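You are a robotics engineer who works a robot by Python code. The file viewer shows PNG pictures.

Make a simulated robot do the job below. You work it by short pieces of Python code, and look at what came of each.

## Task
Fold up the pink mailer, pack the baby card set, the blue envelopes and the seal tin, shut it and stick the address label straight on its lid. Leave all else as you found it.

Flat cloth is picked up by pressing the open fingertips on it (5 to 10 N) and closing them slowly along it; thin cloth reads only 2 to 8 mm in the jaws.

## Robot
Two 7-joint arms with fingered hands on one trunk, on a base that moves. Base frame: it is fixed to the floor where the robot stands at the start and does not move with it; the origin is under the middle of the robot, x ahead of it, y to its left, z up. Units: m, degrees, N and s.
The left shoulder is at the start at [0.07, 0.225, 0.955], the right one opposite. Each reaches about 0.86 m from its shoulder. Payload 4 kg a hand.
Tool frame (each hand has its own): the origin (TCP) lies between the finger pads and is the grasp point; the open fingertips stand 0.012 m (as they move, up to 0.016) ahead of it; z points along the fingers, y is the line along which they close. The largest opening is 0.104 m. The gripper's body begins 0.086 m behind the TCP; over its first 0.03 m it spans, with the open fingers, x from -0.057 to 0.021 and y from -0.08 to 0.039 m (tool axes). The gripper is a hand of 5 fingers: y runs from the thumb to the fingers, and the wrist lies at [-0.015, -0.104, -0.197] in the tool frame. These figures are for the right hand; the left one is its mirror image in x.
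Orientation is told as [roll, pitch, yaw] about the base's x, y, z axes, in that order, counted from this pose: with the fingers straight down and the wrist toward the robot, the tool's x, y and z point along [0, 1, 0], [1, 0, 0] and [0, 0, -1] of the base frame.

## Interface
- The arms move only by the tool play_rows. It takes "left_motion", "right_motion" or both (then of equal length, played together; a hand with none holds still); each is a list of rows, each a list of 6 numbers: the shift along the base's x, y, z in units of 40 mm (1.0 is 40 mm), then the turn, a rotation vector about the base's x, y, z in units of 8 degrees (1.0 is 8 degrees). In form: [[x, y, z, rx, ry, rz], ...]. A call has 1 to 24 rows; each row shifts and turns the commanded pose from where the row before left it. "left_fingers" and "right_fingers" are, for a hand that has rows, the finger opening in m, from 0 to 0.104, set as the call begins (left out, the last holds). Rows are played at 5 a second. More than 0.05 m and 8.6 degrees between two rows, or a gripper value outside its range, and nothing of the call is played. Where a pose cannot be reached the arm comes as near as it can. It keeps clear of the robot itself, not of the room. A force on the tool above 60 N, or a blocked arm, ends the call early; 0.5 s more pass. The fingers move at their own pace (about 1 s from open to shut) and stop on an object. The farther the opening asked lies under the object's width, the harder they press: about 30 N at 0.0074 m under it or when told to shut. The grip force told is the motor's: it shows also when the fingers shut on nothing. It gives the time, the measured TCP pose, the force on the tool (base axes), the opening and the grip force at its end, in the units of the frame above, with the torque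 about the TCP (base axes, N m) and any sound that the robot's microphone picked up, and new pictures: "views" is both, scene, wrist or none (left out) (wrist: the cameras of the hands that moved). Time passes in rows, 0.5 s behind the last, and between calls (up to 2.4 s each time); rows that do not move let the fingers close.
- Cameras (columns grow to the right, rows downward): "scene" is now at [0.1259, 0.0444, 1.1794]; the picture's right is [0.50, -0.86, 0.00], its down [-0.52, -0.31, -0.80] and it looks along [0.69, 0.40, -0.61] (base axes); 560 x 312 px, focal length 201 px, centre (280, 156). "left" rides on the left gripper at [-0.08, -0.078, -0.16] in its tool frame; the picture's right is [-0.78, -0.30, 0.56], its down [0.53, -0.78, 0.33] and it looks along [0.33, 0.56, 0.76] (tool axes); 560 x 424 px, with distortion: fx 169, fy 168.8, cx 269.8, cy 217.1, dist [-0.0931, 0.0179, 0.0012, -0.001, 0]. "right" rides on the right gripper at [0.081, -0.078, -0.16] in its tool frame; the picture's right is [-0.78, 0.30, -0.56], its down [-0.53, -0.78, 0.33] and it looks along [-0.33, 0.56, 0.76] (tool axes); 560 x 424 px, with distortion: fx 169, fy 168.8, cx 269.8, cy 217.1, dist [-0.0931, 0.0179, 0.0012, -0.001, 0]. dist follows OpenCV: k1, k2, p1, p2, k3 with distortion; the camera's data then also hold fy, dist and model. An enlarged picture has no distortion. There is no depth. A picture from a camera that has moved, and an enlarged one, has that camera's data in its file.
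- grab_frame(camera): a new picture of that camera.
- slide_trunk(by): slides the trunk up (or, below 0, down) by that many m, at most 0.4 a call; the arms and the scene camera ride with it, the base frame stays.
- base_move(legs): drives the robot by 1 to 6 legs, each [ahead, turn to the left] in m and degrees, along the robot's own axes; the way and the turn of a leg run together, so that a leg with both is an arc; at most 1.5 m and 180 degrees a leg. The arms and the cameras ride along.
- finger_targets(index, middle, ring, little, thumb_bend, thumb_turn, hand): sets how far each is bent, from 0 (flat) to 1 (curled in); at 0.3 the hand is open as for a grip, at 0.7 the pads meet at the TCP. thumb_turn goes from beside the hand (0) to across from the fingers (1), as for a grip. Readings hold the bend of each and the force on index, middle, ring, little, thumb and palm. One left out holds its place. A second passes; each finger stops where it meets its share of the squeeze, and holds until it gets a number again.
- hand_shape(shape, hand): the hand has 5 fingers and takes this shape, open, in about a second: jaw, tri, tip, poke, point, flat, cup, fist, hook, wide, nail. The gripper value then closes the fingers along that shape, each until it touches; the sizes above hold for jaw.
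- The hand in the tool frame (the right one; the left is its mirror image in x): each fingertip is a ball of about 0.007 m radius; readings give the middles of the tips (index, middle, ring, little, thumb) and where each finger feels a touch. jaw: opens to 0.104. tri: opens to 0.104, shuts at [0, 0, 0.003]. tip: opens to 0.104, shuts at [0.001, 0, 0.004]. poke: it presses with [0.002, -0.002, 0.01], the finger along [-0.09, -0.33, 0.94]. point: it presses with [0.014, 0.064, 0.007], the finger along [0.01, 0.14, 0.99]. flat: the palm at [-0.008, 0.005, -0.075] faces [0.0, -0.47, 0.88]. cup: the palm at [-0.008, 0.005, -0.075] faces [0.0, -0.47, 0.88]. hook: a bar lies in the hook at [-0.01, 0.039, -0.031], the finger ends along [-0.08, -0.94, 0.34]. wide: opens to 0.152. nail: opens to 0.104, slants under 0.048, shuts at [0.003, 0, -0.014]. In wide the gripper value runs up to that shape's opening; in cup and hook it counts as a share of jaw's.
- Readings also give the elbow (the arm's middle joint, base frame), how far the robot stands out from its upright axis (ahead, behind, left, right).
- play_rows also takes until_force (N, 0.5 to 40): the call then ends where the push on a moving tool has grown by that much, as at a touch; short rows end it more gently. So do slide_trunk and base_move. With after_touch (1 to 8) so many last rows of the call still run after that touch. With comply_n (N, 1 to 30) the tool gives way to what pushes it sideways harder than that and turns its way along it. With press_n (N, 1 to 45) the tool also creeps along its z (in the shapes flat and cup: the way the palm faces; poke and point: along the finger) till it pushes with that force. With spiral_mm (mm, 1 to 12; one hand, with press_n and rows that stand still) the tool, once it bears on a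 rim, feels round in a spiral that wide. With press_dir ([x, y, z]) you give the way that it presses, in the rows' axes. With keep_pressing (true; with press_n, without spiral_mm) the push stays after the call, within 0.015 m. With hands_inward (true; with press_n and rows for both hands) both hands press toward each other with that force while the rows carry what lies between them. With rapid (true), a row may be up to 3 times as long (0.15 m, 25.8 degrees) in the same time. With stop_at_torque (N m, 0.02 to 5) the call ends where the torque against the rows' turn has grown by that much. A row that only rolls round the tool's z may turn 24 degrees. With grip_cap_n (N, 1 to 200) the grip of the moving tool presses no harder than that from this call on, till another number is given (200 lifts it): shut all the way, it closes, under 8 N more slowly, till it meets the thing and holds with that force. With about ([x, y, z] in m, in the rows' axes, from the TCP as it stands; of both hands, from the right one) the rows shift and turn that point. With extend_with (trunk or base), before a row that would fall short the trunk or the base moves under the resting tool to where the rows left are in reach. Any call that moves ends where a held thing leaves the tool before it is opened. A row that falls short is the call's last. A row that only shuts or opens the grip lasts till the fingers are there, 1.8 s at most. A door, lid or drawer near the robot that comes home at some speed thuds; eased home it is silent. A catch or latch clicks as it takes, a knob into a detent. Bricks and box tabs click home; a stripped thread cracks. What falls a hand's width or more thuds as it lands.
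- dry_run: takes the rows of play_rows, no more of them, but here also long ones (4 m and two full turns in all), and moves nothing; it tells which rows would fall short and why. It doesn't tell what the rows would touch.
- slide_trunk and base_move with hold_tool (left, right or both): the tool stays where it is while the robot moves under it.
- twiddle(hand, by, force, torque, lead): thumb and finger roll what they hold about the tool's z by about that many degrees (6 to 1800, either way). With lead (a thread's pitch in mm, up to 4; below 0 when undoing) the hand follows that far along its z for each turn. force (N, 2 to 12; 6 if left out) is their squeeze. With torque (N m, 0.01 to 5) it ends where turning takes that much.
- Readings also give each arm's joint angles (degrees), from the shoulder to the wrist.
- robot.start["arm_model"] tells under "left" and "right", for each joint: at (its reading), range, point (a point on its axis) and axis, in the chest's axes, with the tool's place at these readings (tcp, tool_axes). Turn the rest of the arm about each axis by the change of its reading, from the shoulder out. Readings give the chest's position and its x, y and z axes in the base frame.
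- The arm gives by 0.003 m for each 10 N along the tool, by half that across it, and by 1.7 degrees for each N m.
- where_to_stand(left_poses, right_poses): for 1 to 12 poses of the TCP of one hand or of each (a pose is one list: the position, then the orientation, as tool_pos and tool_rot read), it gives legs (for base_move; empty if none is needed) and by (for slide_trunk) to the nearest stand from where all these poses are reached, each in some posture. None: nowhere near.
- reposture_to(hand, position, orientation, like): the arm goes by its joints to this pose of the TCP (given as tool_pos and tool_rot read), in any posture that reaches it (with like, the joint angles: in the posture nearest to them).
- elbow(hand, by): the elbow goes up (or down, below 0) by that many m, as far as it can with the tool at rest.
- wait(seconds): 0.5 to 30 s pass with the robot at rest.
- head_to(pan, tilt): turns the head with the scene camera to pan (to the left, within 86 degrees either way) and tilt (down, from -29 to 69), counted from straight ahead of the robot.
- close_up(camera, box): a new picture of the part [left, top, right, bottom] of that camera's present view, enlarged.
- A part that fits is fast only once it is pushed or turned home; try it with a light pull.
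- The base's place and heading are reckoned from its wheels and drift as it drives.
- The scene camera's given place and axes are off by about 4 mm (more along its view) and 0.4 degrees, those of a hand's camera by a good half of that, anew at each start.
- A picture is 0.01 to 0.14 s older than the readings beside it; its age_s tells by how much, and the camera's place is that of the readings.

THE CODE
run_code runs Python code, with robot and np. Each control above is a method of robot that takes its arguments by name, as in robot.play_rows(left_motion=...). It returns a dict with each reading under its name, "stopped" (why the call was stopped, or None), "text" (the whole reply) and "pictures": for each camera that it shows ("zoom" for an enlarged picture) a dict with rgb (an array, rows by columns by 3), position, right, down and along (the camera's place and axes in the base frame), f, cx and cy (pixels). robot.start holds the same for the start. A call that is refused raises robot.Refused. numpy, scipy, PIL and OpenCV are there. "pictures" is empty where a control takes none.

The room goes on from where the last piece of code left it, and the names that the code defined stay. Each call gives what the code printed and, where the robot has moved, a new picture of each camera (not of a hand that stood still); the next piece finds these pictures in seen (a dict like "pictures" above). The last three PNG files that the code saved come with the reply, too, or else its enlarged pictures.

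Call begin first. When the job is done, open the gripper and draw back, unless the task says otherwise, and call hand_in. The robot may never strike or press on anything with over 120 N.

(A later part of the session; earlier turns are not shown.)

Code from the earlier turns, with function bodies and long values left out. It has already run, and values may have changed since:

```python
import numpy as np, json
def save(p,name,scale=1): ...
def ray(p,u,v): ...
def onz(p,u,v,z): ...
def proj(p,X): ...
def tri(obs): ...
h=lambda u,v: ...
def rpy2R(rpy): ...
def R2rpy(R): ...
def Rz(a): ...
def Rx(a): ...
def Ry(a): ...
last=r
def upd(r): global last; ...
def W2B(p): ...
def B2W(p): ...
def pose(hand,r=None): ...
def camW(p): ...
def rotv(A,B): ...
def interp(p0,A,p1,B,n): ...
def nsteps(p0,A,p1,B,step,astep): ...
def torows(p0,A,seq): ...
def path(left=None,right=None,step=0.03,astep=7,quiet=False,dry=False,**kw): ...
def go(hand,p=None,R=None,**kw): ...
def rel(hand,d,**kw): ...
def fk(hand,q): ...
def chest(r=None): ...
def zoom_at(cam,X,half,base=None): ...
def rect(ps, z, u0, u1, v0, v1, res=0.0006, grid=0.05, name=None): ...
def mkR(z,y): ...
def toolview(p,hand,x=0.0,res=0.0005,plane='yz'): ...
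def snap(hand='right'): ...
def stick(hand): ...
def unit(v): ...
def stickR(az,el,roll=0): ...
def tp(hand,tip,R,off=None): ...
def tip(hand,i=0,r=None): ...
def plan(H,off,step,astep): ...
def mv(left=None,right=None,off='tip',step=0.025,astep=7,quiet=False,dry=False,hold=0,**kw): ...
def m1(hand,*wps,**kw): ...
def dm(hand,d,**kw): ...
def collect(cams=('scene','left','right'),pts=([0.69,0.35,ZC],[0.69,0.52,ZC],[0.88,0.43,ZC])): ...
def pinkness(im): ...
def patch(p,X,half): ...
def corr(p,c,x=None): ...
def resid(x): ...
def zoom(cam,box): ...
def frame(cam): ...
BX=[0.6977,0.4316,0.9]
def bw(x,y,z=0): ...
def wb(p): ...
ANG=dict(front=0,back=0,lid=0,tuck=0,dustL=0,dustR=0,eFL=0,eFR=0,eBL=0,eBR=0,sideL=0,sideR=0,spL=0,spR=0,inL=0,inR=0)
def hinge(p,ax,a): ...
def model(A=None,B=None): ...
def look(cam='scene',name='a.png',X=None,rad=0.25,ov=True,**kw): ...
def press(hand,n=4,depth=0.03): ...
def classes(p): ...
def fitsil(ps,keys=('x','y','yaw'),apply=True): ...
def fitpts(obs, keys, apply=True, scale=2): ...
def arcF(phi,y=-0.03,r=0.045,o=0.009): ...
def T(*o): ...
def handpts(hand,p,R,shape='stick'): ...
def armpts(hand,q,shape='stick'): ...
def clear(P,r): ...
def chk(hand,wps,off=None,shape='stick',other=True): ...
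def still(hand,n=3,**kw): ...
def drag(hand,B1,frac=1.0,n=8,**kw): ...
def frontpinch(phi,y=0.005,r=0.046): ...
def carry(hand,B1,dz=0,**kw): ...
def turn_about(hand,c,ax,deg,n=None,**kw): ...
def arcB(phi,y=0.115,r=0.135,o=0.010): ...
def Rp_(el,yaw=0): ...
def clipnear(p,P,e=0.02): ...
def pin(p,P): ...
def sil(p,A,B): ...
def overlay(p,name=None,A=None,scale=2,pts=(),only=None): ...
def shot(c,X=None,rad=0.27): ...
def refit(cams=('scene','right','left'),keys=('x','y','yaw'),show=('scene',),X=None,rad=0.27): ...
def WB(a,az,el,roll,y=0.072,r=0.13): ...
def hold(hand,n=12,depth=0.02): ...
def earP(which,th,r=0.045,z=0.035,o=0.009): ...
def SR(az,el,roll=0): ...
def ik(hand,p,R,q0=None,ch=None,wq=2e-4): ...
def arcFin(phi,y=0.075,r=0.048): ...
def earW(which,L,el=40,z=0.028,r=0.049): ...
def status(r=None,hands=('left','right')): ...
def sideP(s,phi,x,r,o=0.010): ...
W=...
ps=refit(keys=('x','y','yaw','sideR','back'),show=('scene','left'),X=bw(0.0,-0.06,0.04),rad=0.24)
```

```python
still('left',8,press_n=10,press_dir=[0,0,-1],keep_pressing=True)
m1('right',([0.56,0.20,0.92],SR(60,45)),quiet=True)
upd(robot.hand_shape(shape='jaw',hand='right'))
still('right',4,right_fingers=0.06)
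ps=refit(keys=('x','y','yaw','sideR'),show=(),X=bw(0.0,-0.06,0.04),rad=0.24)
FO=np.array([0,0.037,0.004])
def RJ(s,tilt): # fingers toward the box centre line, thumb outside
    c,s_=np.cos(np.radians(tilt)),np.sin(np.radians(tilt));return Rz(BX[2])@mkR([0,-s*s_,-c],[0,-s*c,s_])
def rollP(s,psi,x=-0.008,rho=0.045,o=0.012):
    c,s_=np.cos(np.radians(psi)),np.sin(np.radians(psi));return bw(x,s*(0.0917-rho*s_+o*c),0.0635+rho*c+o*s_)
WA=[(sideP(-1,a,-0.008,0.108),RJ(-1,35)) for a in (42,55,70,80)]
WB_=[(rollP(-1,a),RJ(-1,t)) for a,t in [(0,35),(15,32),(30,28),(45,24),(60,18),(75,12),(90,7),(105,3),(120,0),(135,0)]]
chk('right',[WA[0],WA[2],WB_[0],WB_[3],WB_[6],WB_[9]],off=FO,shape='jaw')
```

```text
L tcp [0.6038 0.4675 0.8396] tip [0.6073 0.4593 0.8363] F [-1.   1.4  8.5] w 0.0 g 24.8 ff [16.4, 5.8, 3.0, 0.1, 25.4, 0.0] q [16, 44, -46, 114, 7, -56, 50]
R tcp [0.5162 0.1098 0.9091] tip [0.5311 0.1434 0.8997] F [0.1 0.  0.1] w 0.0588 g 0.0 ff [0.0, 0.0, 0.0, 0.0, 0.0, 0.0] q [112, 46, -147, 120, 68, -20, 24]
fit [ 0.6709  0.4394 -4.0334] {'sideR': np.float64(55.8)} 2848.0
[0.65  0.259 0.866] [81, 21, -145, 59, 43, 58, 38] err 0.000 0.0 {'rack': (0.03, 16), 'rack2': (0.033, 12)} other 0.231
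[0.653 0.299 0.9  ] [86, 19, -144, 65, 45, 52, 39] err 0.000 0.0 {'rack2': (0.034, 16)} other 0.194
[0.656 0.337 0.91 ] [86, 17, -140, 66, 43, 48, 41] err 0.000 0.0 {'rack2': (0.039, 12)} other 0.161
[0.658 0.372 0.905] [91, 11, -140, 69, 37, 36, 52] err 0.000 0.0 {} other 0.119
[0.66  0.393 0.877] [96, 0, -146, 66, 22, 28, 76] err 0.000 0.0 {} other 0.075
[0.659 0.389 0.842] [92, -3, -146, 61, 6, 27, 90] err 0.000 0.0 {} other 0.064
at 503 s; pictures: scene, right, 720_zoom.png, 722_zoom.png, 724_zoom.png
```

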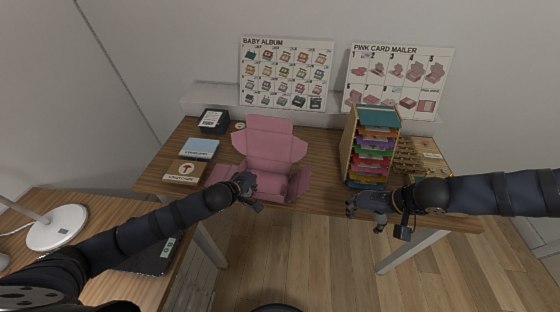

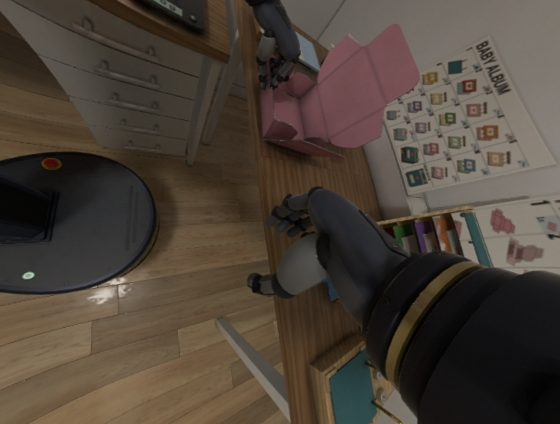

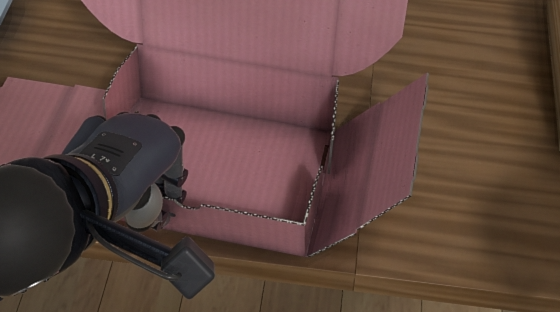

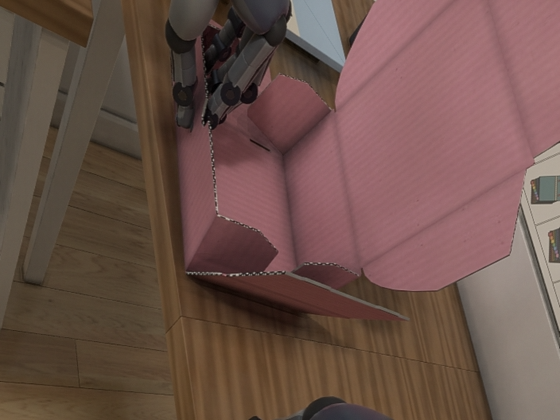

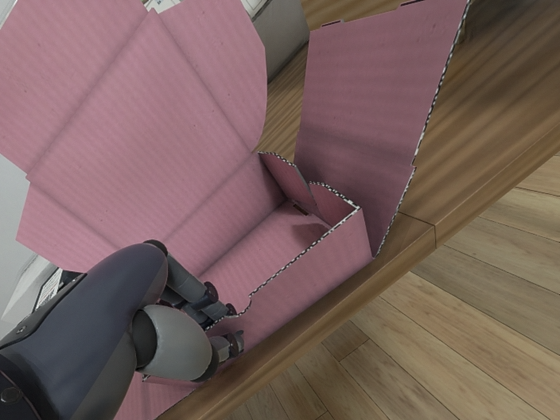

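```python
print(B2W(last['right_elbow']))
upd(robot.elbow(hand='right',by=-0.2));status(None,['right']);print(B2W(last['right_elbow']))
chk('right',[WA[0],WA[2],WB_[0],WB_[3],WB_[6],WB_[9]],off=FO,shape='jaw')
```

```text
[ 0.3823 -0.1599  1.3293]
R tcp [0.5162 0.1103 0.9096] tip [0.5312 0.1439 0.9002] F [-0.4 -0.2 -0.7] w 0.0587 g 0.2 ff [0.0, 0.1, 0.0, 0.1, 0.1, 0.0] q [43, 58, -62, 120, 66, -62, -2]
[ 0.2914 -0.2031  1.125 ]
[0.65  0.259 0.866] [40, 26, -49, 59, 122, -64, -95] err 0.000 0.0 {'rack': (0.03, 16), 'rack2': (0.033, 12)} other 0.231
[0.653 0.299 0.9  ] [42, 25, -51, 66, 120, -59, -88] err 0.000 0.0 {'rack2': (0.034, 16)} other 0.194
[0.656 0.337 0.91 ] [43, 22, -53, 66, 117, -55, -84] err 0.000 0.0 {'rack2': (0.04, 12)} other 0.161
[0.658 0.372 0.905] [50, 19, -62, 69, 106, -51, -68] err 0.000 0.0 {} other 0.119
[0.66  0.393 0.877] [59, 13, -73, 66, 91, -53, -50] err 0.000 0.0 {} other 0.075
[0.659 0.389 0.842] [60, 10, -77, 61, 87, -55, -48] err 0.000 0.0 {} other 0.064
at 505 s; pictures: scene
```

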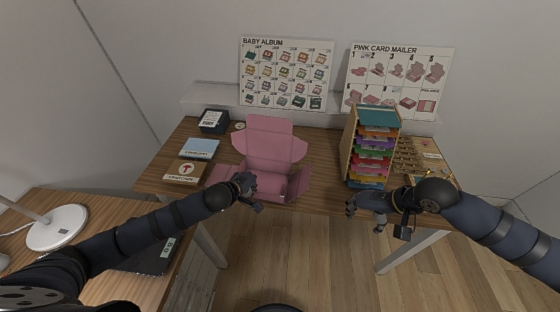

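```python
m1('right',(bw(-0.06,-0.215,0.085),RJ(-1,35)),(bw(-0.008,-0.195,0.08),RJ(-1,35)),off=FO,step=0.015,quiet=True)
m1('right',*WA[1:],*WB_[:2],off=FO,step=0.005,astep=3,hold=2)
ANG.update(sideR=88,spR=10,inR=10)
ps=refit(keys=('x','y','yaw'),show=(),X=bw(0.0,-0.06,0.06),rad=0.2);overlay(ps['left'],'c.png')
m1('right',*WB_[2:5],off=FO,step=0.005,astep=3,hold=2);status(None,['left'])
ANG.update(sideR=90,spR=30,inR=30)
ps=refit(keys=('x','y','yaw'),show=('scene','left'),X=bw(0.0,-0.06,0.06),rad=0.2)
```

```text
R tcp [0.6548 0.3127 0.8947] tip [0.6513 0.3469 0.9109] F [ 0.  -0.6  0.4] w 0.0592 g 0.0 ff [0.0, 0.4, 0.0, 0.0, 0.1, 0.0] q [45, 21, -55, 68, 114, -54, -79]
fit [ 0.6714  0.4386 -3.5496] {} 3028.0
R tcp [0.6555 0.3456 0.8931] tip [0.6518 0.3842 0.901 ] F [ 0.  -1.   0.4] w 0.0596 g 0.1 ff [0.8, 0.0, 0.0, 0.0, 0.0, 0.0] q [54, 18, -66, 69, 100, -51, -61]
L tcp [0.6038 0.4672 0.8391] tip [0.6074 0.4589 0.8358] F [-0.5  0.8  9.6] w 0.0 g 24.3 ff [18.5, 5.7, 1.7, 0.1, 25.0, 0.0] q [16, 44, -46, 114, 7, -57, 50]
fit [ 0.6715  0.438  -3.5454] {} 3127.0
at 516 s; pictures: scene, right, c.png, a.png, b.png
```

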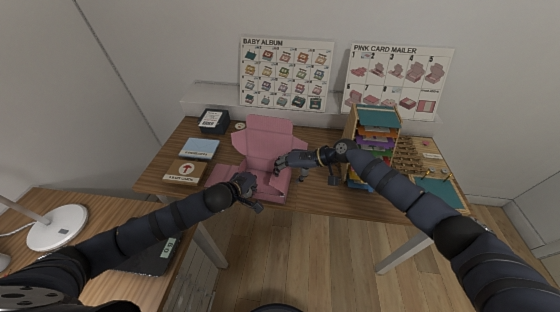

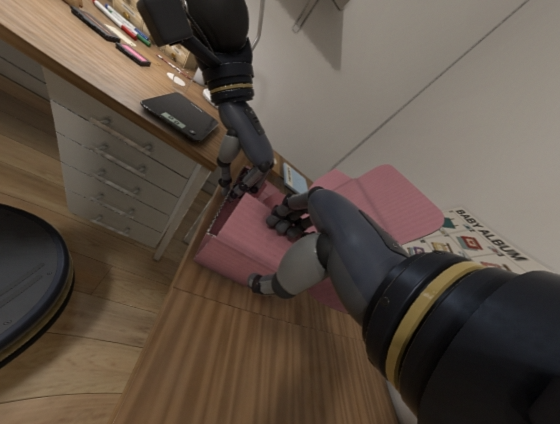

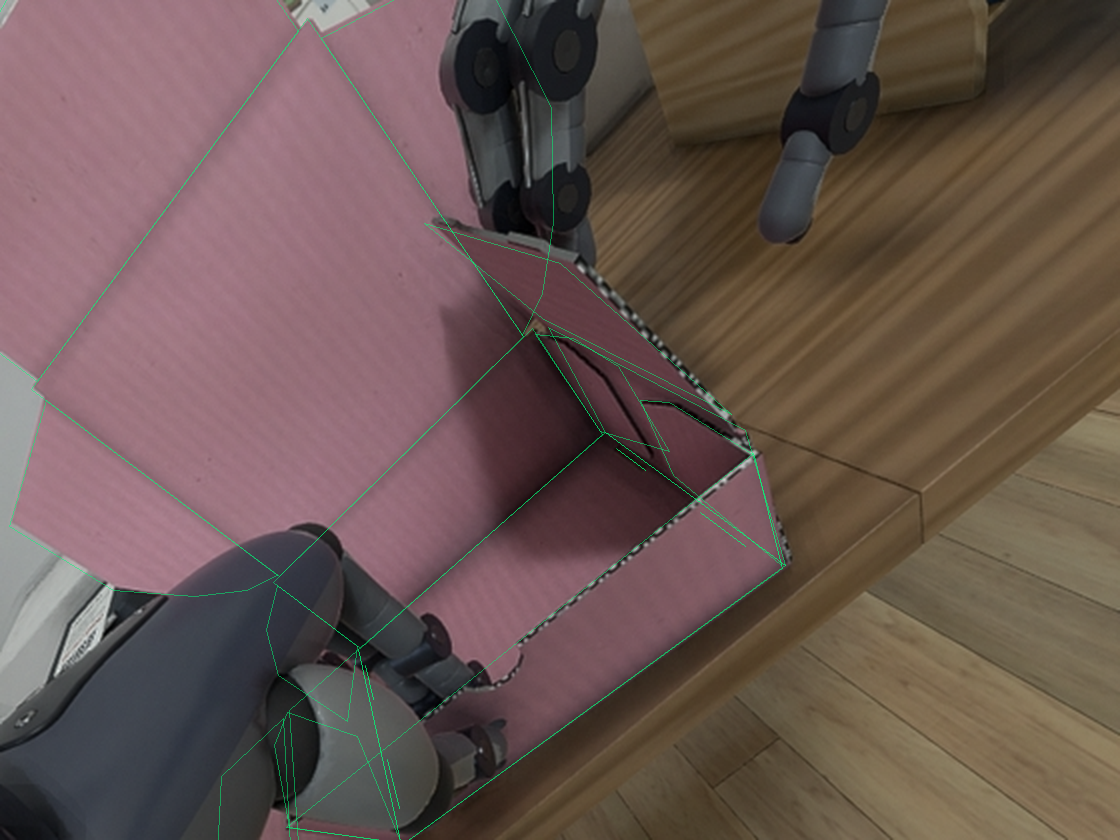

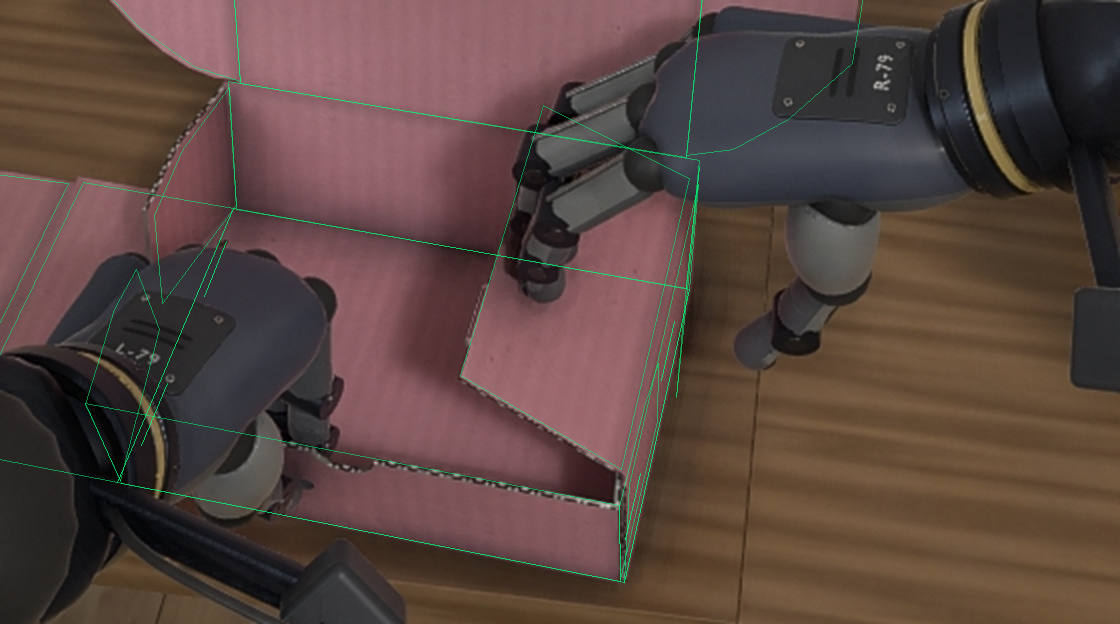

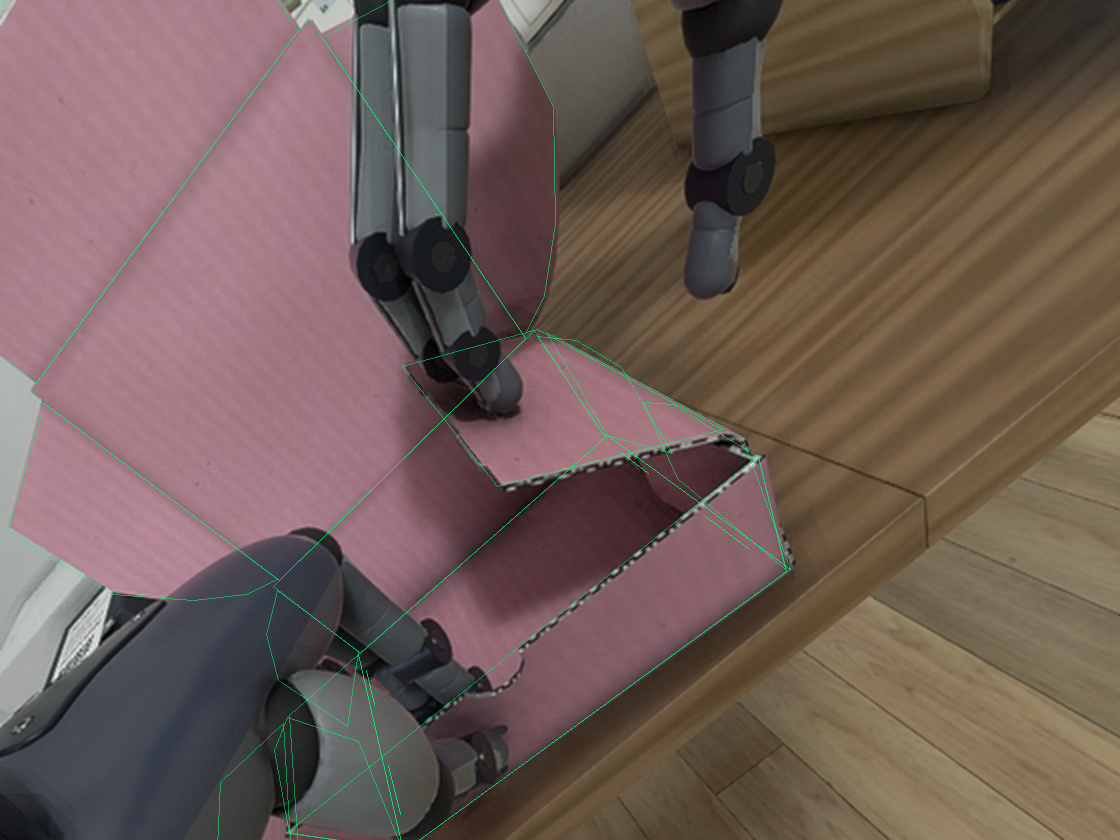

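```python
m1('right',*WB_[5:8],off=FO,step=0.005,astep=3,hold=2)
assert max(last['right_finger forces'])<4
m1('right',*WB_[8:],off=FO,step=0.004,astep=3,hold=2);status(None,['left'])
ANG.update(sideR=90,spR=68,inR=68)
ps=refit(keys=('x','y','yaw','back'),show=('scene','left','right'),X=bw(0.0,-0.07,0.04),rad=0.16)
```

```text
R tcp [0.6573 0.359  0.8674] tip [0.6547 0.3963 0.8654] F [ 0.5 -0.3  1.4] w 0.0596 g 0.0 ff [0.1, 1.3, 0.0, 0.0, 0.1, 0.0] q [61, 11, -76, 64, 89, -53, -48]
R tcp [0.6566 0.3517 0.8453] tip [0.6535 0.3889 0.8415] F [-0.5  0.8  1.7] w 0.0595 g 0.1 ff [0.4, 1.0, 0.0, 0.0, 0.0, 0.0] q [60, 10, -77, 61, 88, -54, -49]
L tcp [0.6037 0.4668 0.8391] tip [0.6075 0.4605 0.8358] F [-0.7  0.   9.2] w 0.0 g 25.3 ff [17.0, 6.5, 2.2, 0.0, 24.9, 0.1] q [16, 44, -46, 114, 7, -57, 50]
fit [ 0.6718  0.4379 -3.4555] {'back': np.float64(82.0)} 4854.0
at 521 s; pictures: scene, right, a.png, b.png, c.png
```

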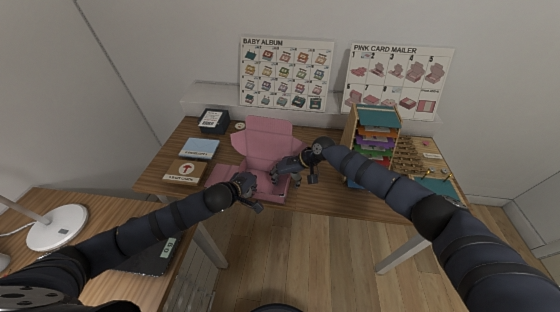

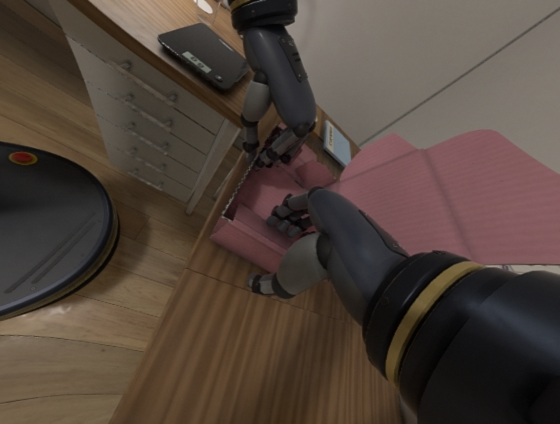

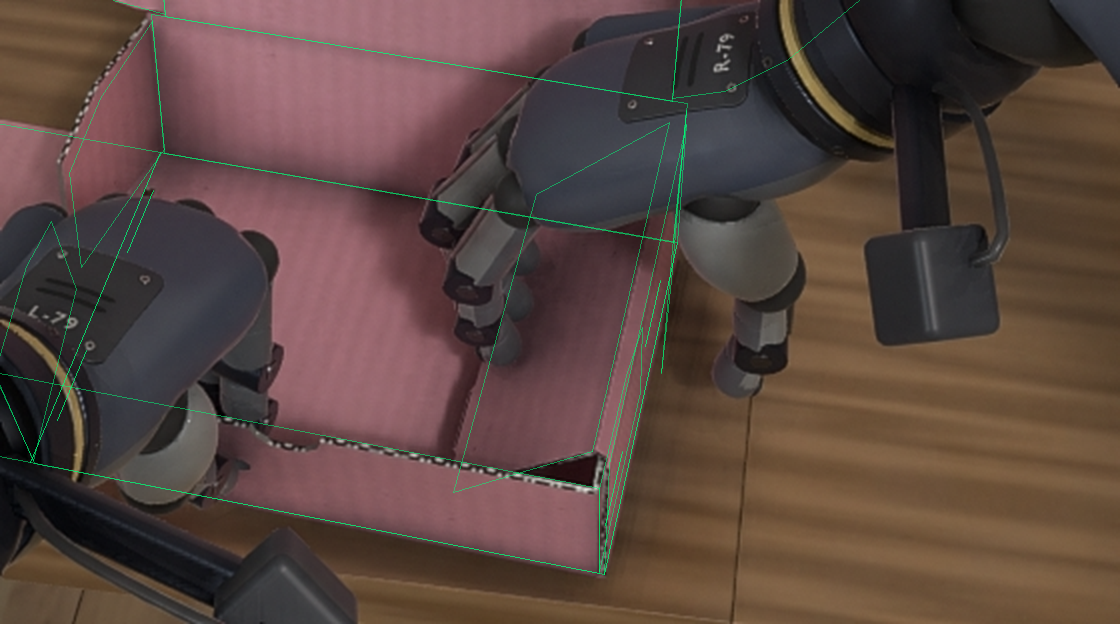

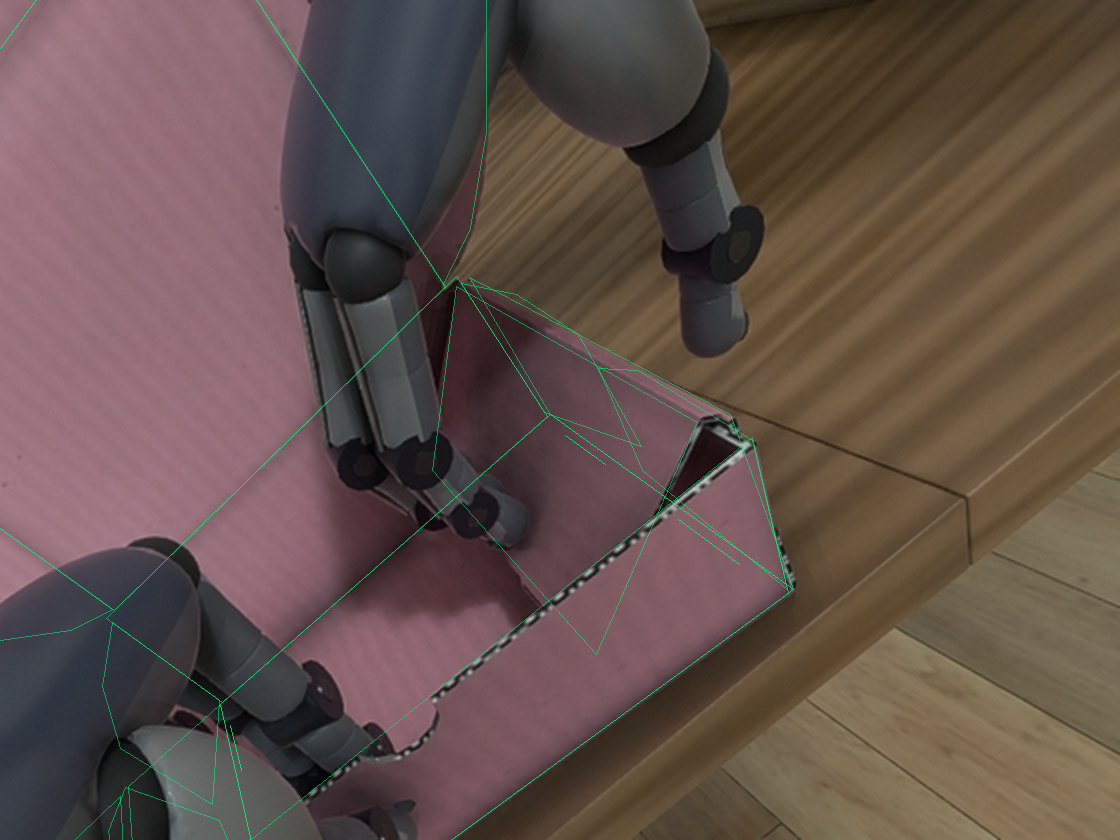

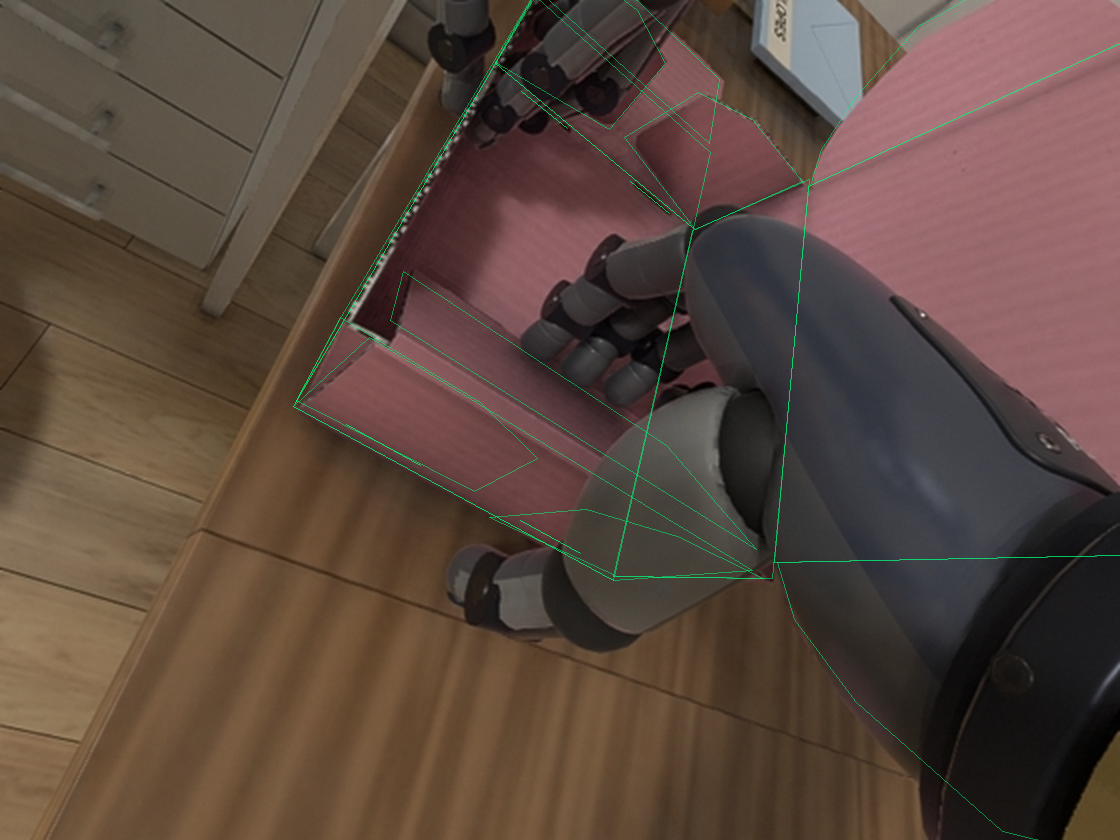

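```python
m1('right',bw(-0.008,-0.0917,0.033),off='tcp',step=0.003,hold=1)
m1('right',bw(-0.008,-0.0917,0.027),off='tcp',step=0.002,hold=2,right_fingers=0.035)
r=still('right',8,right_fingers=0.0,grip_cap_n=15);print([l for l in r['text'].split('\n') if 'sound' in l or 'click' in l]);print(r['right_fingertips'])
status(None,['left'])
ANG.update(sideR=90,spR=90,inR=90)
ps=refit(keys=('x','y','yaw','back'),show=('scene','left','right'),X=bw(0.0,-0.07,0.04),rad=0.16)
```

```text
R tcp [0.6582 0.349  0.8337] tip [0.6552 0.3862 0.83  ] F [-1.   1.   2.7] w 0.0595 g 0.1 ff [1.0, 1.9, 0.0, 0.0, 0.0, 0.0] q [59, 9, -77, 59, 89, -54, -51]
R tcp [0.6585 0.3485 0.831 ] tip [0.6545 0.3816 0.8275] F [-0.2  4.5  3.4] w 0.0468 g 4.8 ff [3.1, 2.4, 0.5, 0.0, 0.0, 0.1] q [59, 9, -77, 58, 89, -54, -52]
R tcp [0.6584 0.3483 0.8308] tip [0.6544 0.3814 0.8273] F [0.  4.5 3.5] w 0.0467 g 5.0 ff [2.8, 2.2, 0.5, 0.0, 0.0, 0.1] q [59, 9, -77, 58, 89, -54, -52]
[]
[[0.0062, 0.0327, 0.0038], [-0.0111, 0.0321, 0.0032], [-0.0273, 0.0315, 0.0], [-0.0429, 0.0292, -0.0116], [0.0004, -0.025, 0.0018]]
L tcp [0.6036 0.4663 0.8402] tip [0.6067 0.4584 0.8368] F [-0.4 -0.9  9.7] w 0.0 g 25.3 ff [19.0, 5.5, 2.4, 0.1, 25.7, 0.0] q [16, 44, -46, 114, 7, -57, 50]
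fit [ 0.6713  0.4375 -3.4955] {'back': np.float64(81.2)} 6179.0
at 531 s; pictures: scene, right, a.png, b.png, c.png
```

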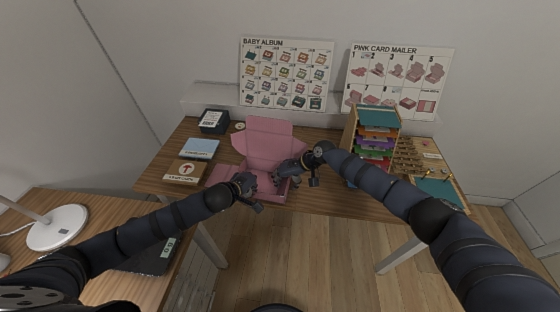

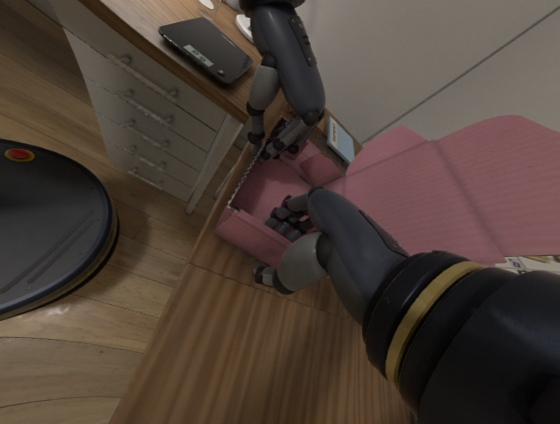

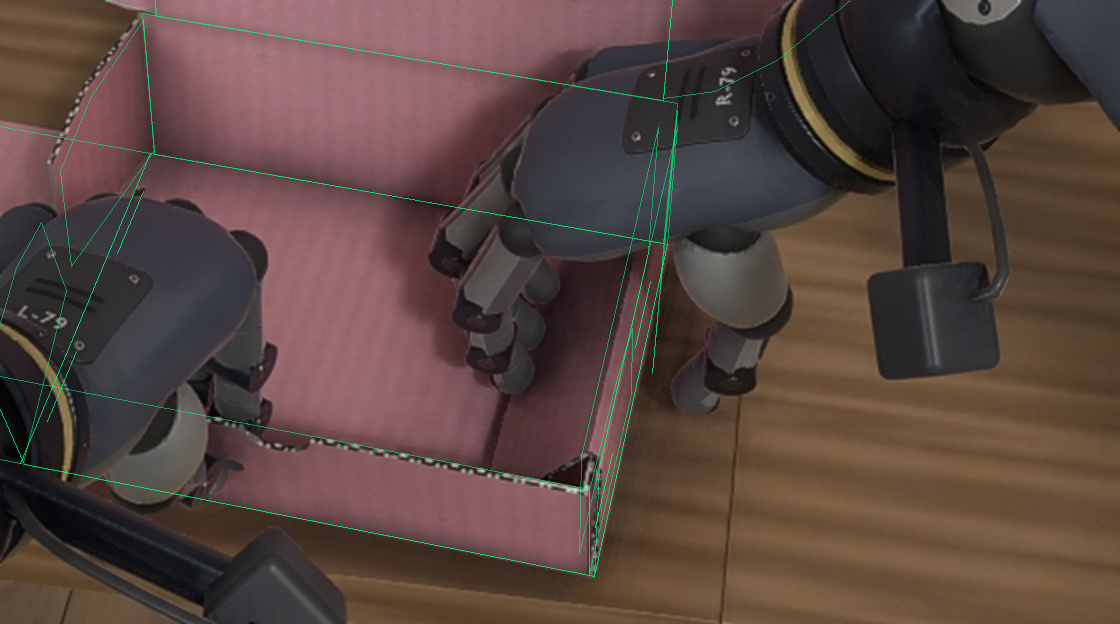

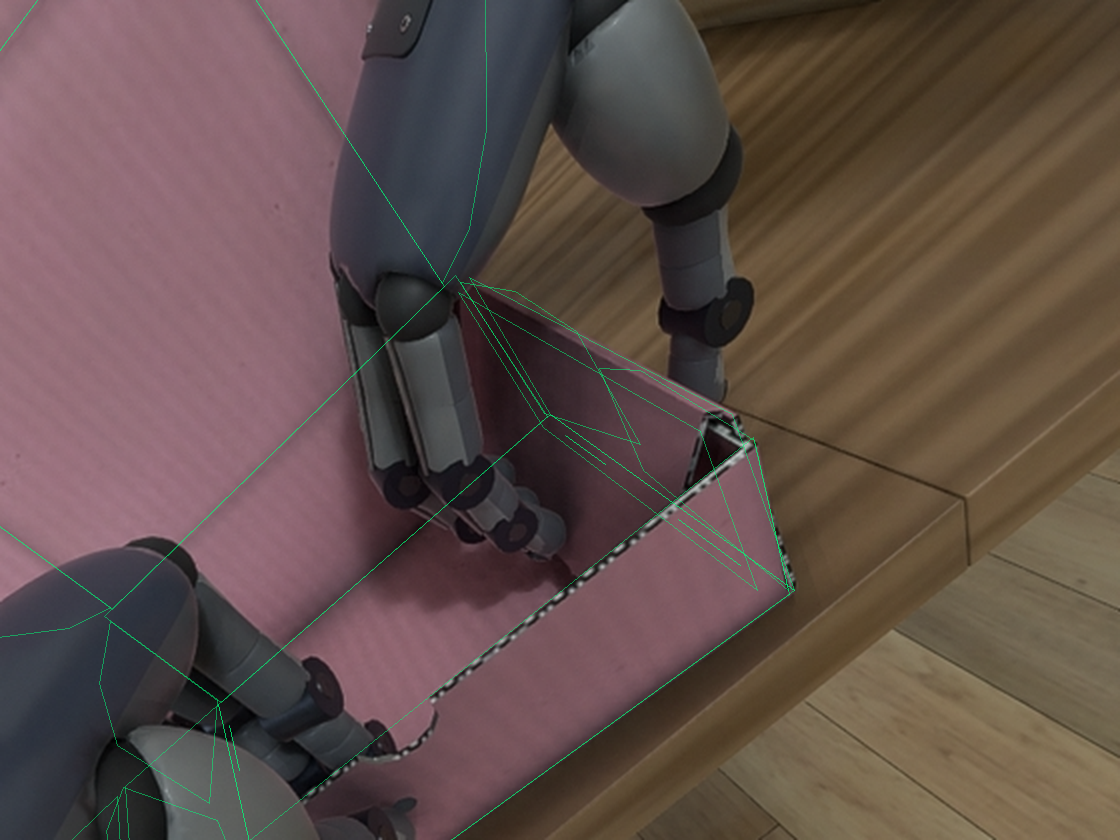

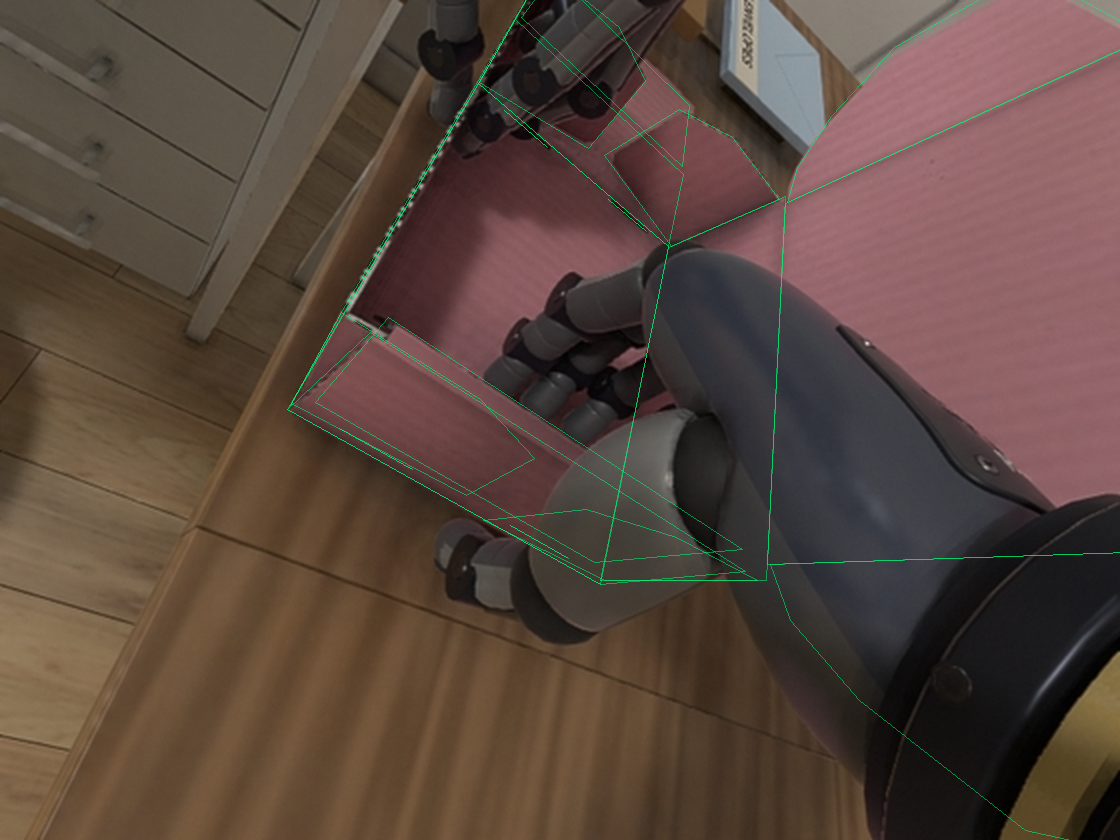

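```python
ANG.update(spR=72,inR=75)
zl=look('left','a.png',X=bw(-0.05,-0.085,0.05),rad=0.05,ov=False)
zr=look('right','b.png',X=bw(-0.05,-0.085,0.05),rad=0.05,ov=False)
z=look('scene','c.png',X=bw(-0.05,-0.085,0.04),rad=0.05,ov=False)
print(last['text'][-1500:])
```

```text
2, 0.72, 0.7, 1.0]
left_finger forces: [19.0, 5.5, 2.4, 0.1, 25.7, 0.0]
left_fingertips: [[-0.0071, 0.0038, 0.0042], [0.0107, 0.0017, 0.0046], [0.0279, 0.0007, 0.0002], [0.0419, 0.0027, -0.0132], [-0.0004, -0.0068, 0.003]]
left_touch: [[-0.008, 0.0003, 0.004], [0.0107, -0.0022, 0.0027], [0.0261, -0.0036, -0.001], -, [0.0003, -0.0029, 0.0032]]
left_joint angles: [16.4, 43.7, -46.4, 113.9, 7.0, -56.7, 50.2]
left_elbow: [0.6555, 0.4351, 1.0224]
right_tool_pos: [0.7361, -0.1142, 0.8308]
right_tool_rot: [0.4, -0.4, 49.5]
right_wrist_force: [3.1, 3.9, 3.5]
right_mean force: [2.71, 3.59, 3.54]
right_moment: [0.1, -0.08, 0.04]
right_gripper_width: 0.0467
right_grip_force: 5.0
right_shape: jaw
right_bend: [0.5, 0.5, 0.51, 0.54, 0.55, 1.0]
right_finger forces: [2.8, 2.2, 0.5, 0.0, 0.0, 0.1]
right_fingertips: [[0.0062, 0.0327, 0.0038], [-0.0111, 0.0321, 0.0032], [-0.0273, 0.0315, 0.0], [-0.0429, 0.0292, -0.0116], [0.0004, -0.025, 0.0018]]
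right_touch: [[0.0059, 0.0291, 0.0072], [-0.0105, 0.0295, 0.0074], [-0.0271, 0.0267, 0.0032], -, -]
right_joint angles: [58.6, 9.4, -76.8, 58.3, 89.0, -53.5, -51.9]
right_elbow: [0.3757, -0.2381, 1.0923]
right joints allow a turn about the tool's z of: [140.0, -30.0]
trunk travel left (down, up): [-0.753, 0.187]
robot x, y, heading: [0.2601, 0.1821, -38.3]
stands out: [0.623, 0.27, 0.522, 0.335]
chest position: [0.2605, 0.1837, 1.2572]
chest axes: [[0.7843, -0.6204, 0.0013], [0.6204, 0.7843, -0.0002], [-0.0009, 0.001, 1.0]]
head pan, tilt: [10.1, 48.0]
at 535 s; pictures: a.png, b.png, c.png
```

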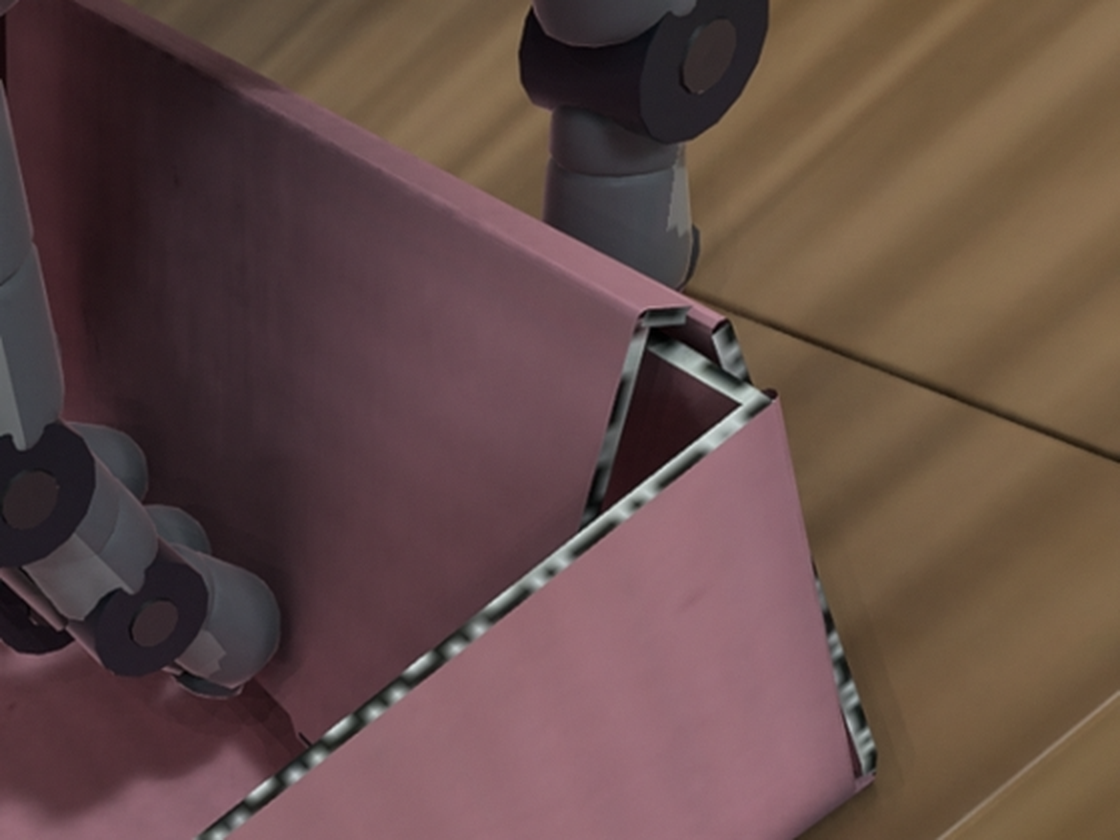

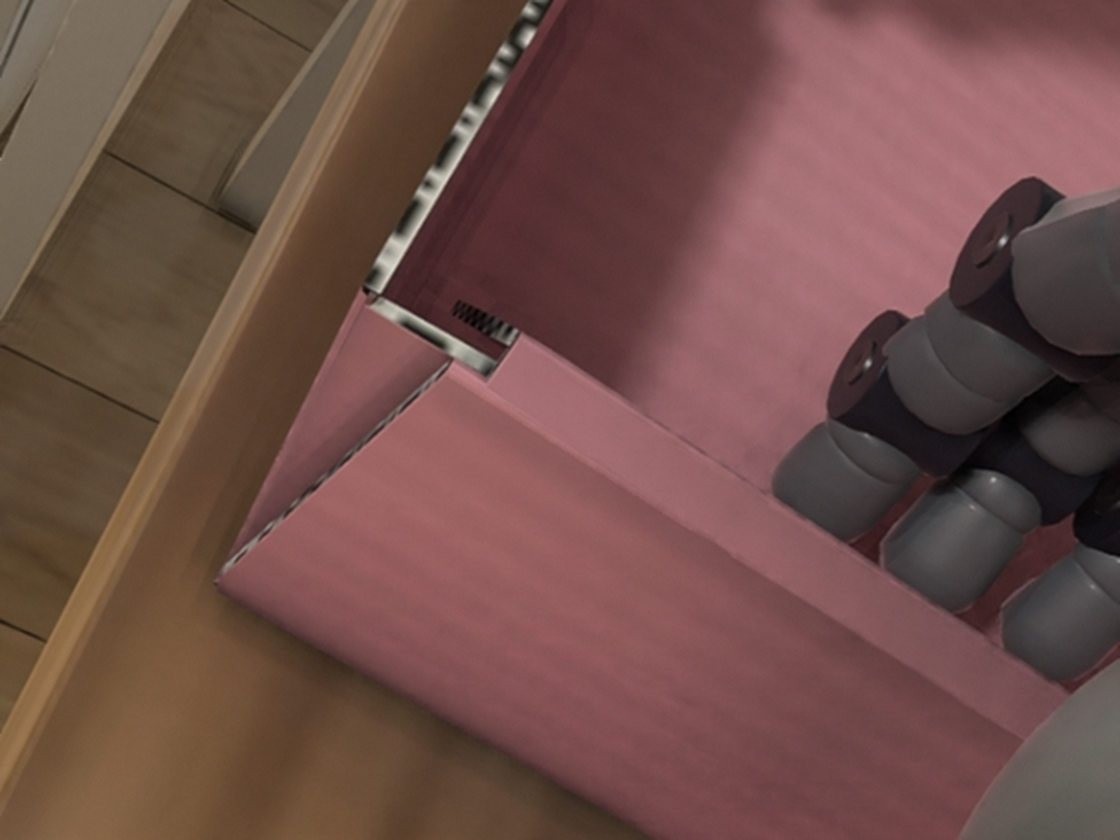

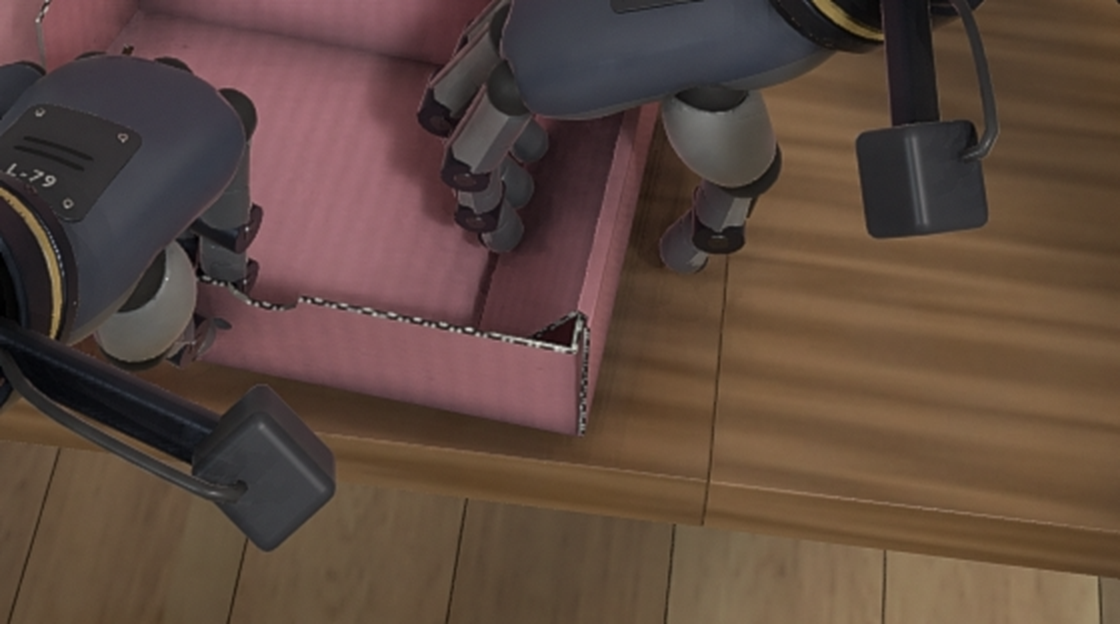

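```python
d=Rz(BX[2])@[0.003,0,0]
for i in range(2):
    dm('left',d,step=0.001,hold=3,press_n=10,press_dir=[0,0,-1],keep_pressing=True);status(None,['right'])
zl=look('left','a.png',X=bw(-0.03,-0.08,0.04),rad=0.09,ov=False)
z=look('scene','c.png',X=bw(0.0,-0.06,0.04),rad=0.1,ov=False)
```

```text
L tcp [0.6055 0.467  0.8386] tip [0.6094 0.4597 0.8354] F [-1.8 -2.   9.4] w 0.0 g 24.6 ff [17.8, 6.1, 2.0, 0.0, 26.4, 0.0] q [17, 44, -46, 114, 8, -57, 50]
R tcp [0.6583 0.348  0.8308] tip [0.6543 0.3811 0.8273] F [0.1 4.3 3.2] w 0.0462 g 5.1 ff [2.8, 2.1, 0.3, 0.0, 0.0, 0.1] q [59, 9, -77, 58, 89, -54, -52]
L tcp [0.6089 0.4646 0.8395] tip [0.6129 0.4573 0.8363] F [-2. -1. 10.] w 0.0 g 24.2 ff [17.8, 5.7, 2.1, 0.2, 27.7, 0.0] q [17, 43, -46, 113, 8, -57, 50]
R tcp [0.6583 0.348  0.8308] tip [0.6543 0.3811 0.8273] F [-0.   3.7  3.5] w 0.0462 g 4.4 ff [2.7, 2.0, 0.5, 0.0, 0.1, 0.0] q [59, 9, -77, 58, 89, -54, -52]
at 541 s; pictures: scene, left, a.png, c.png
```

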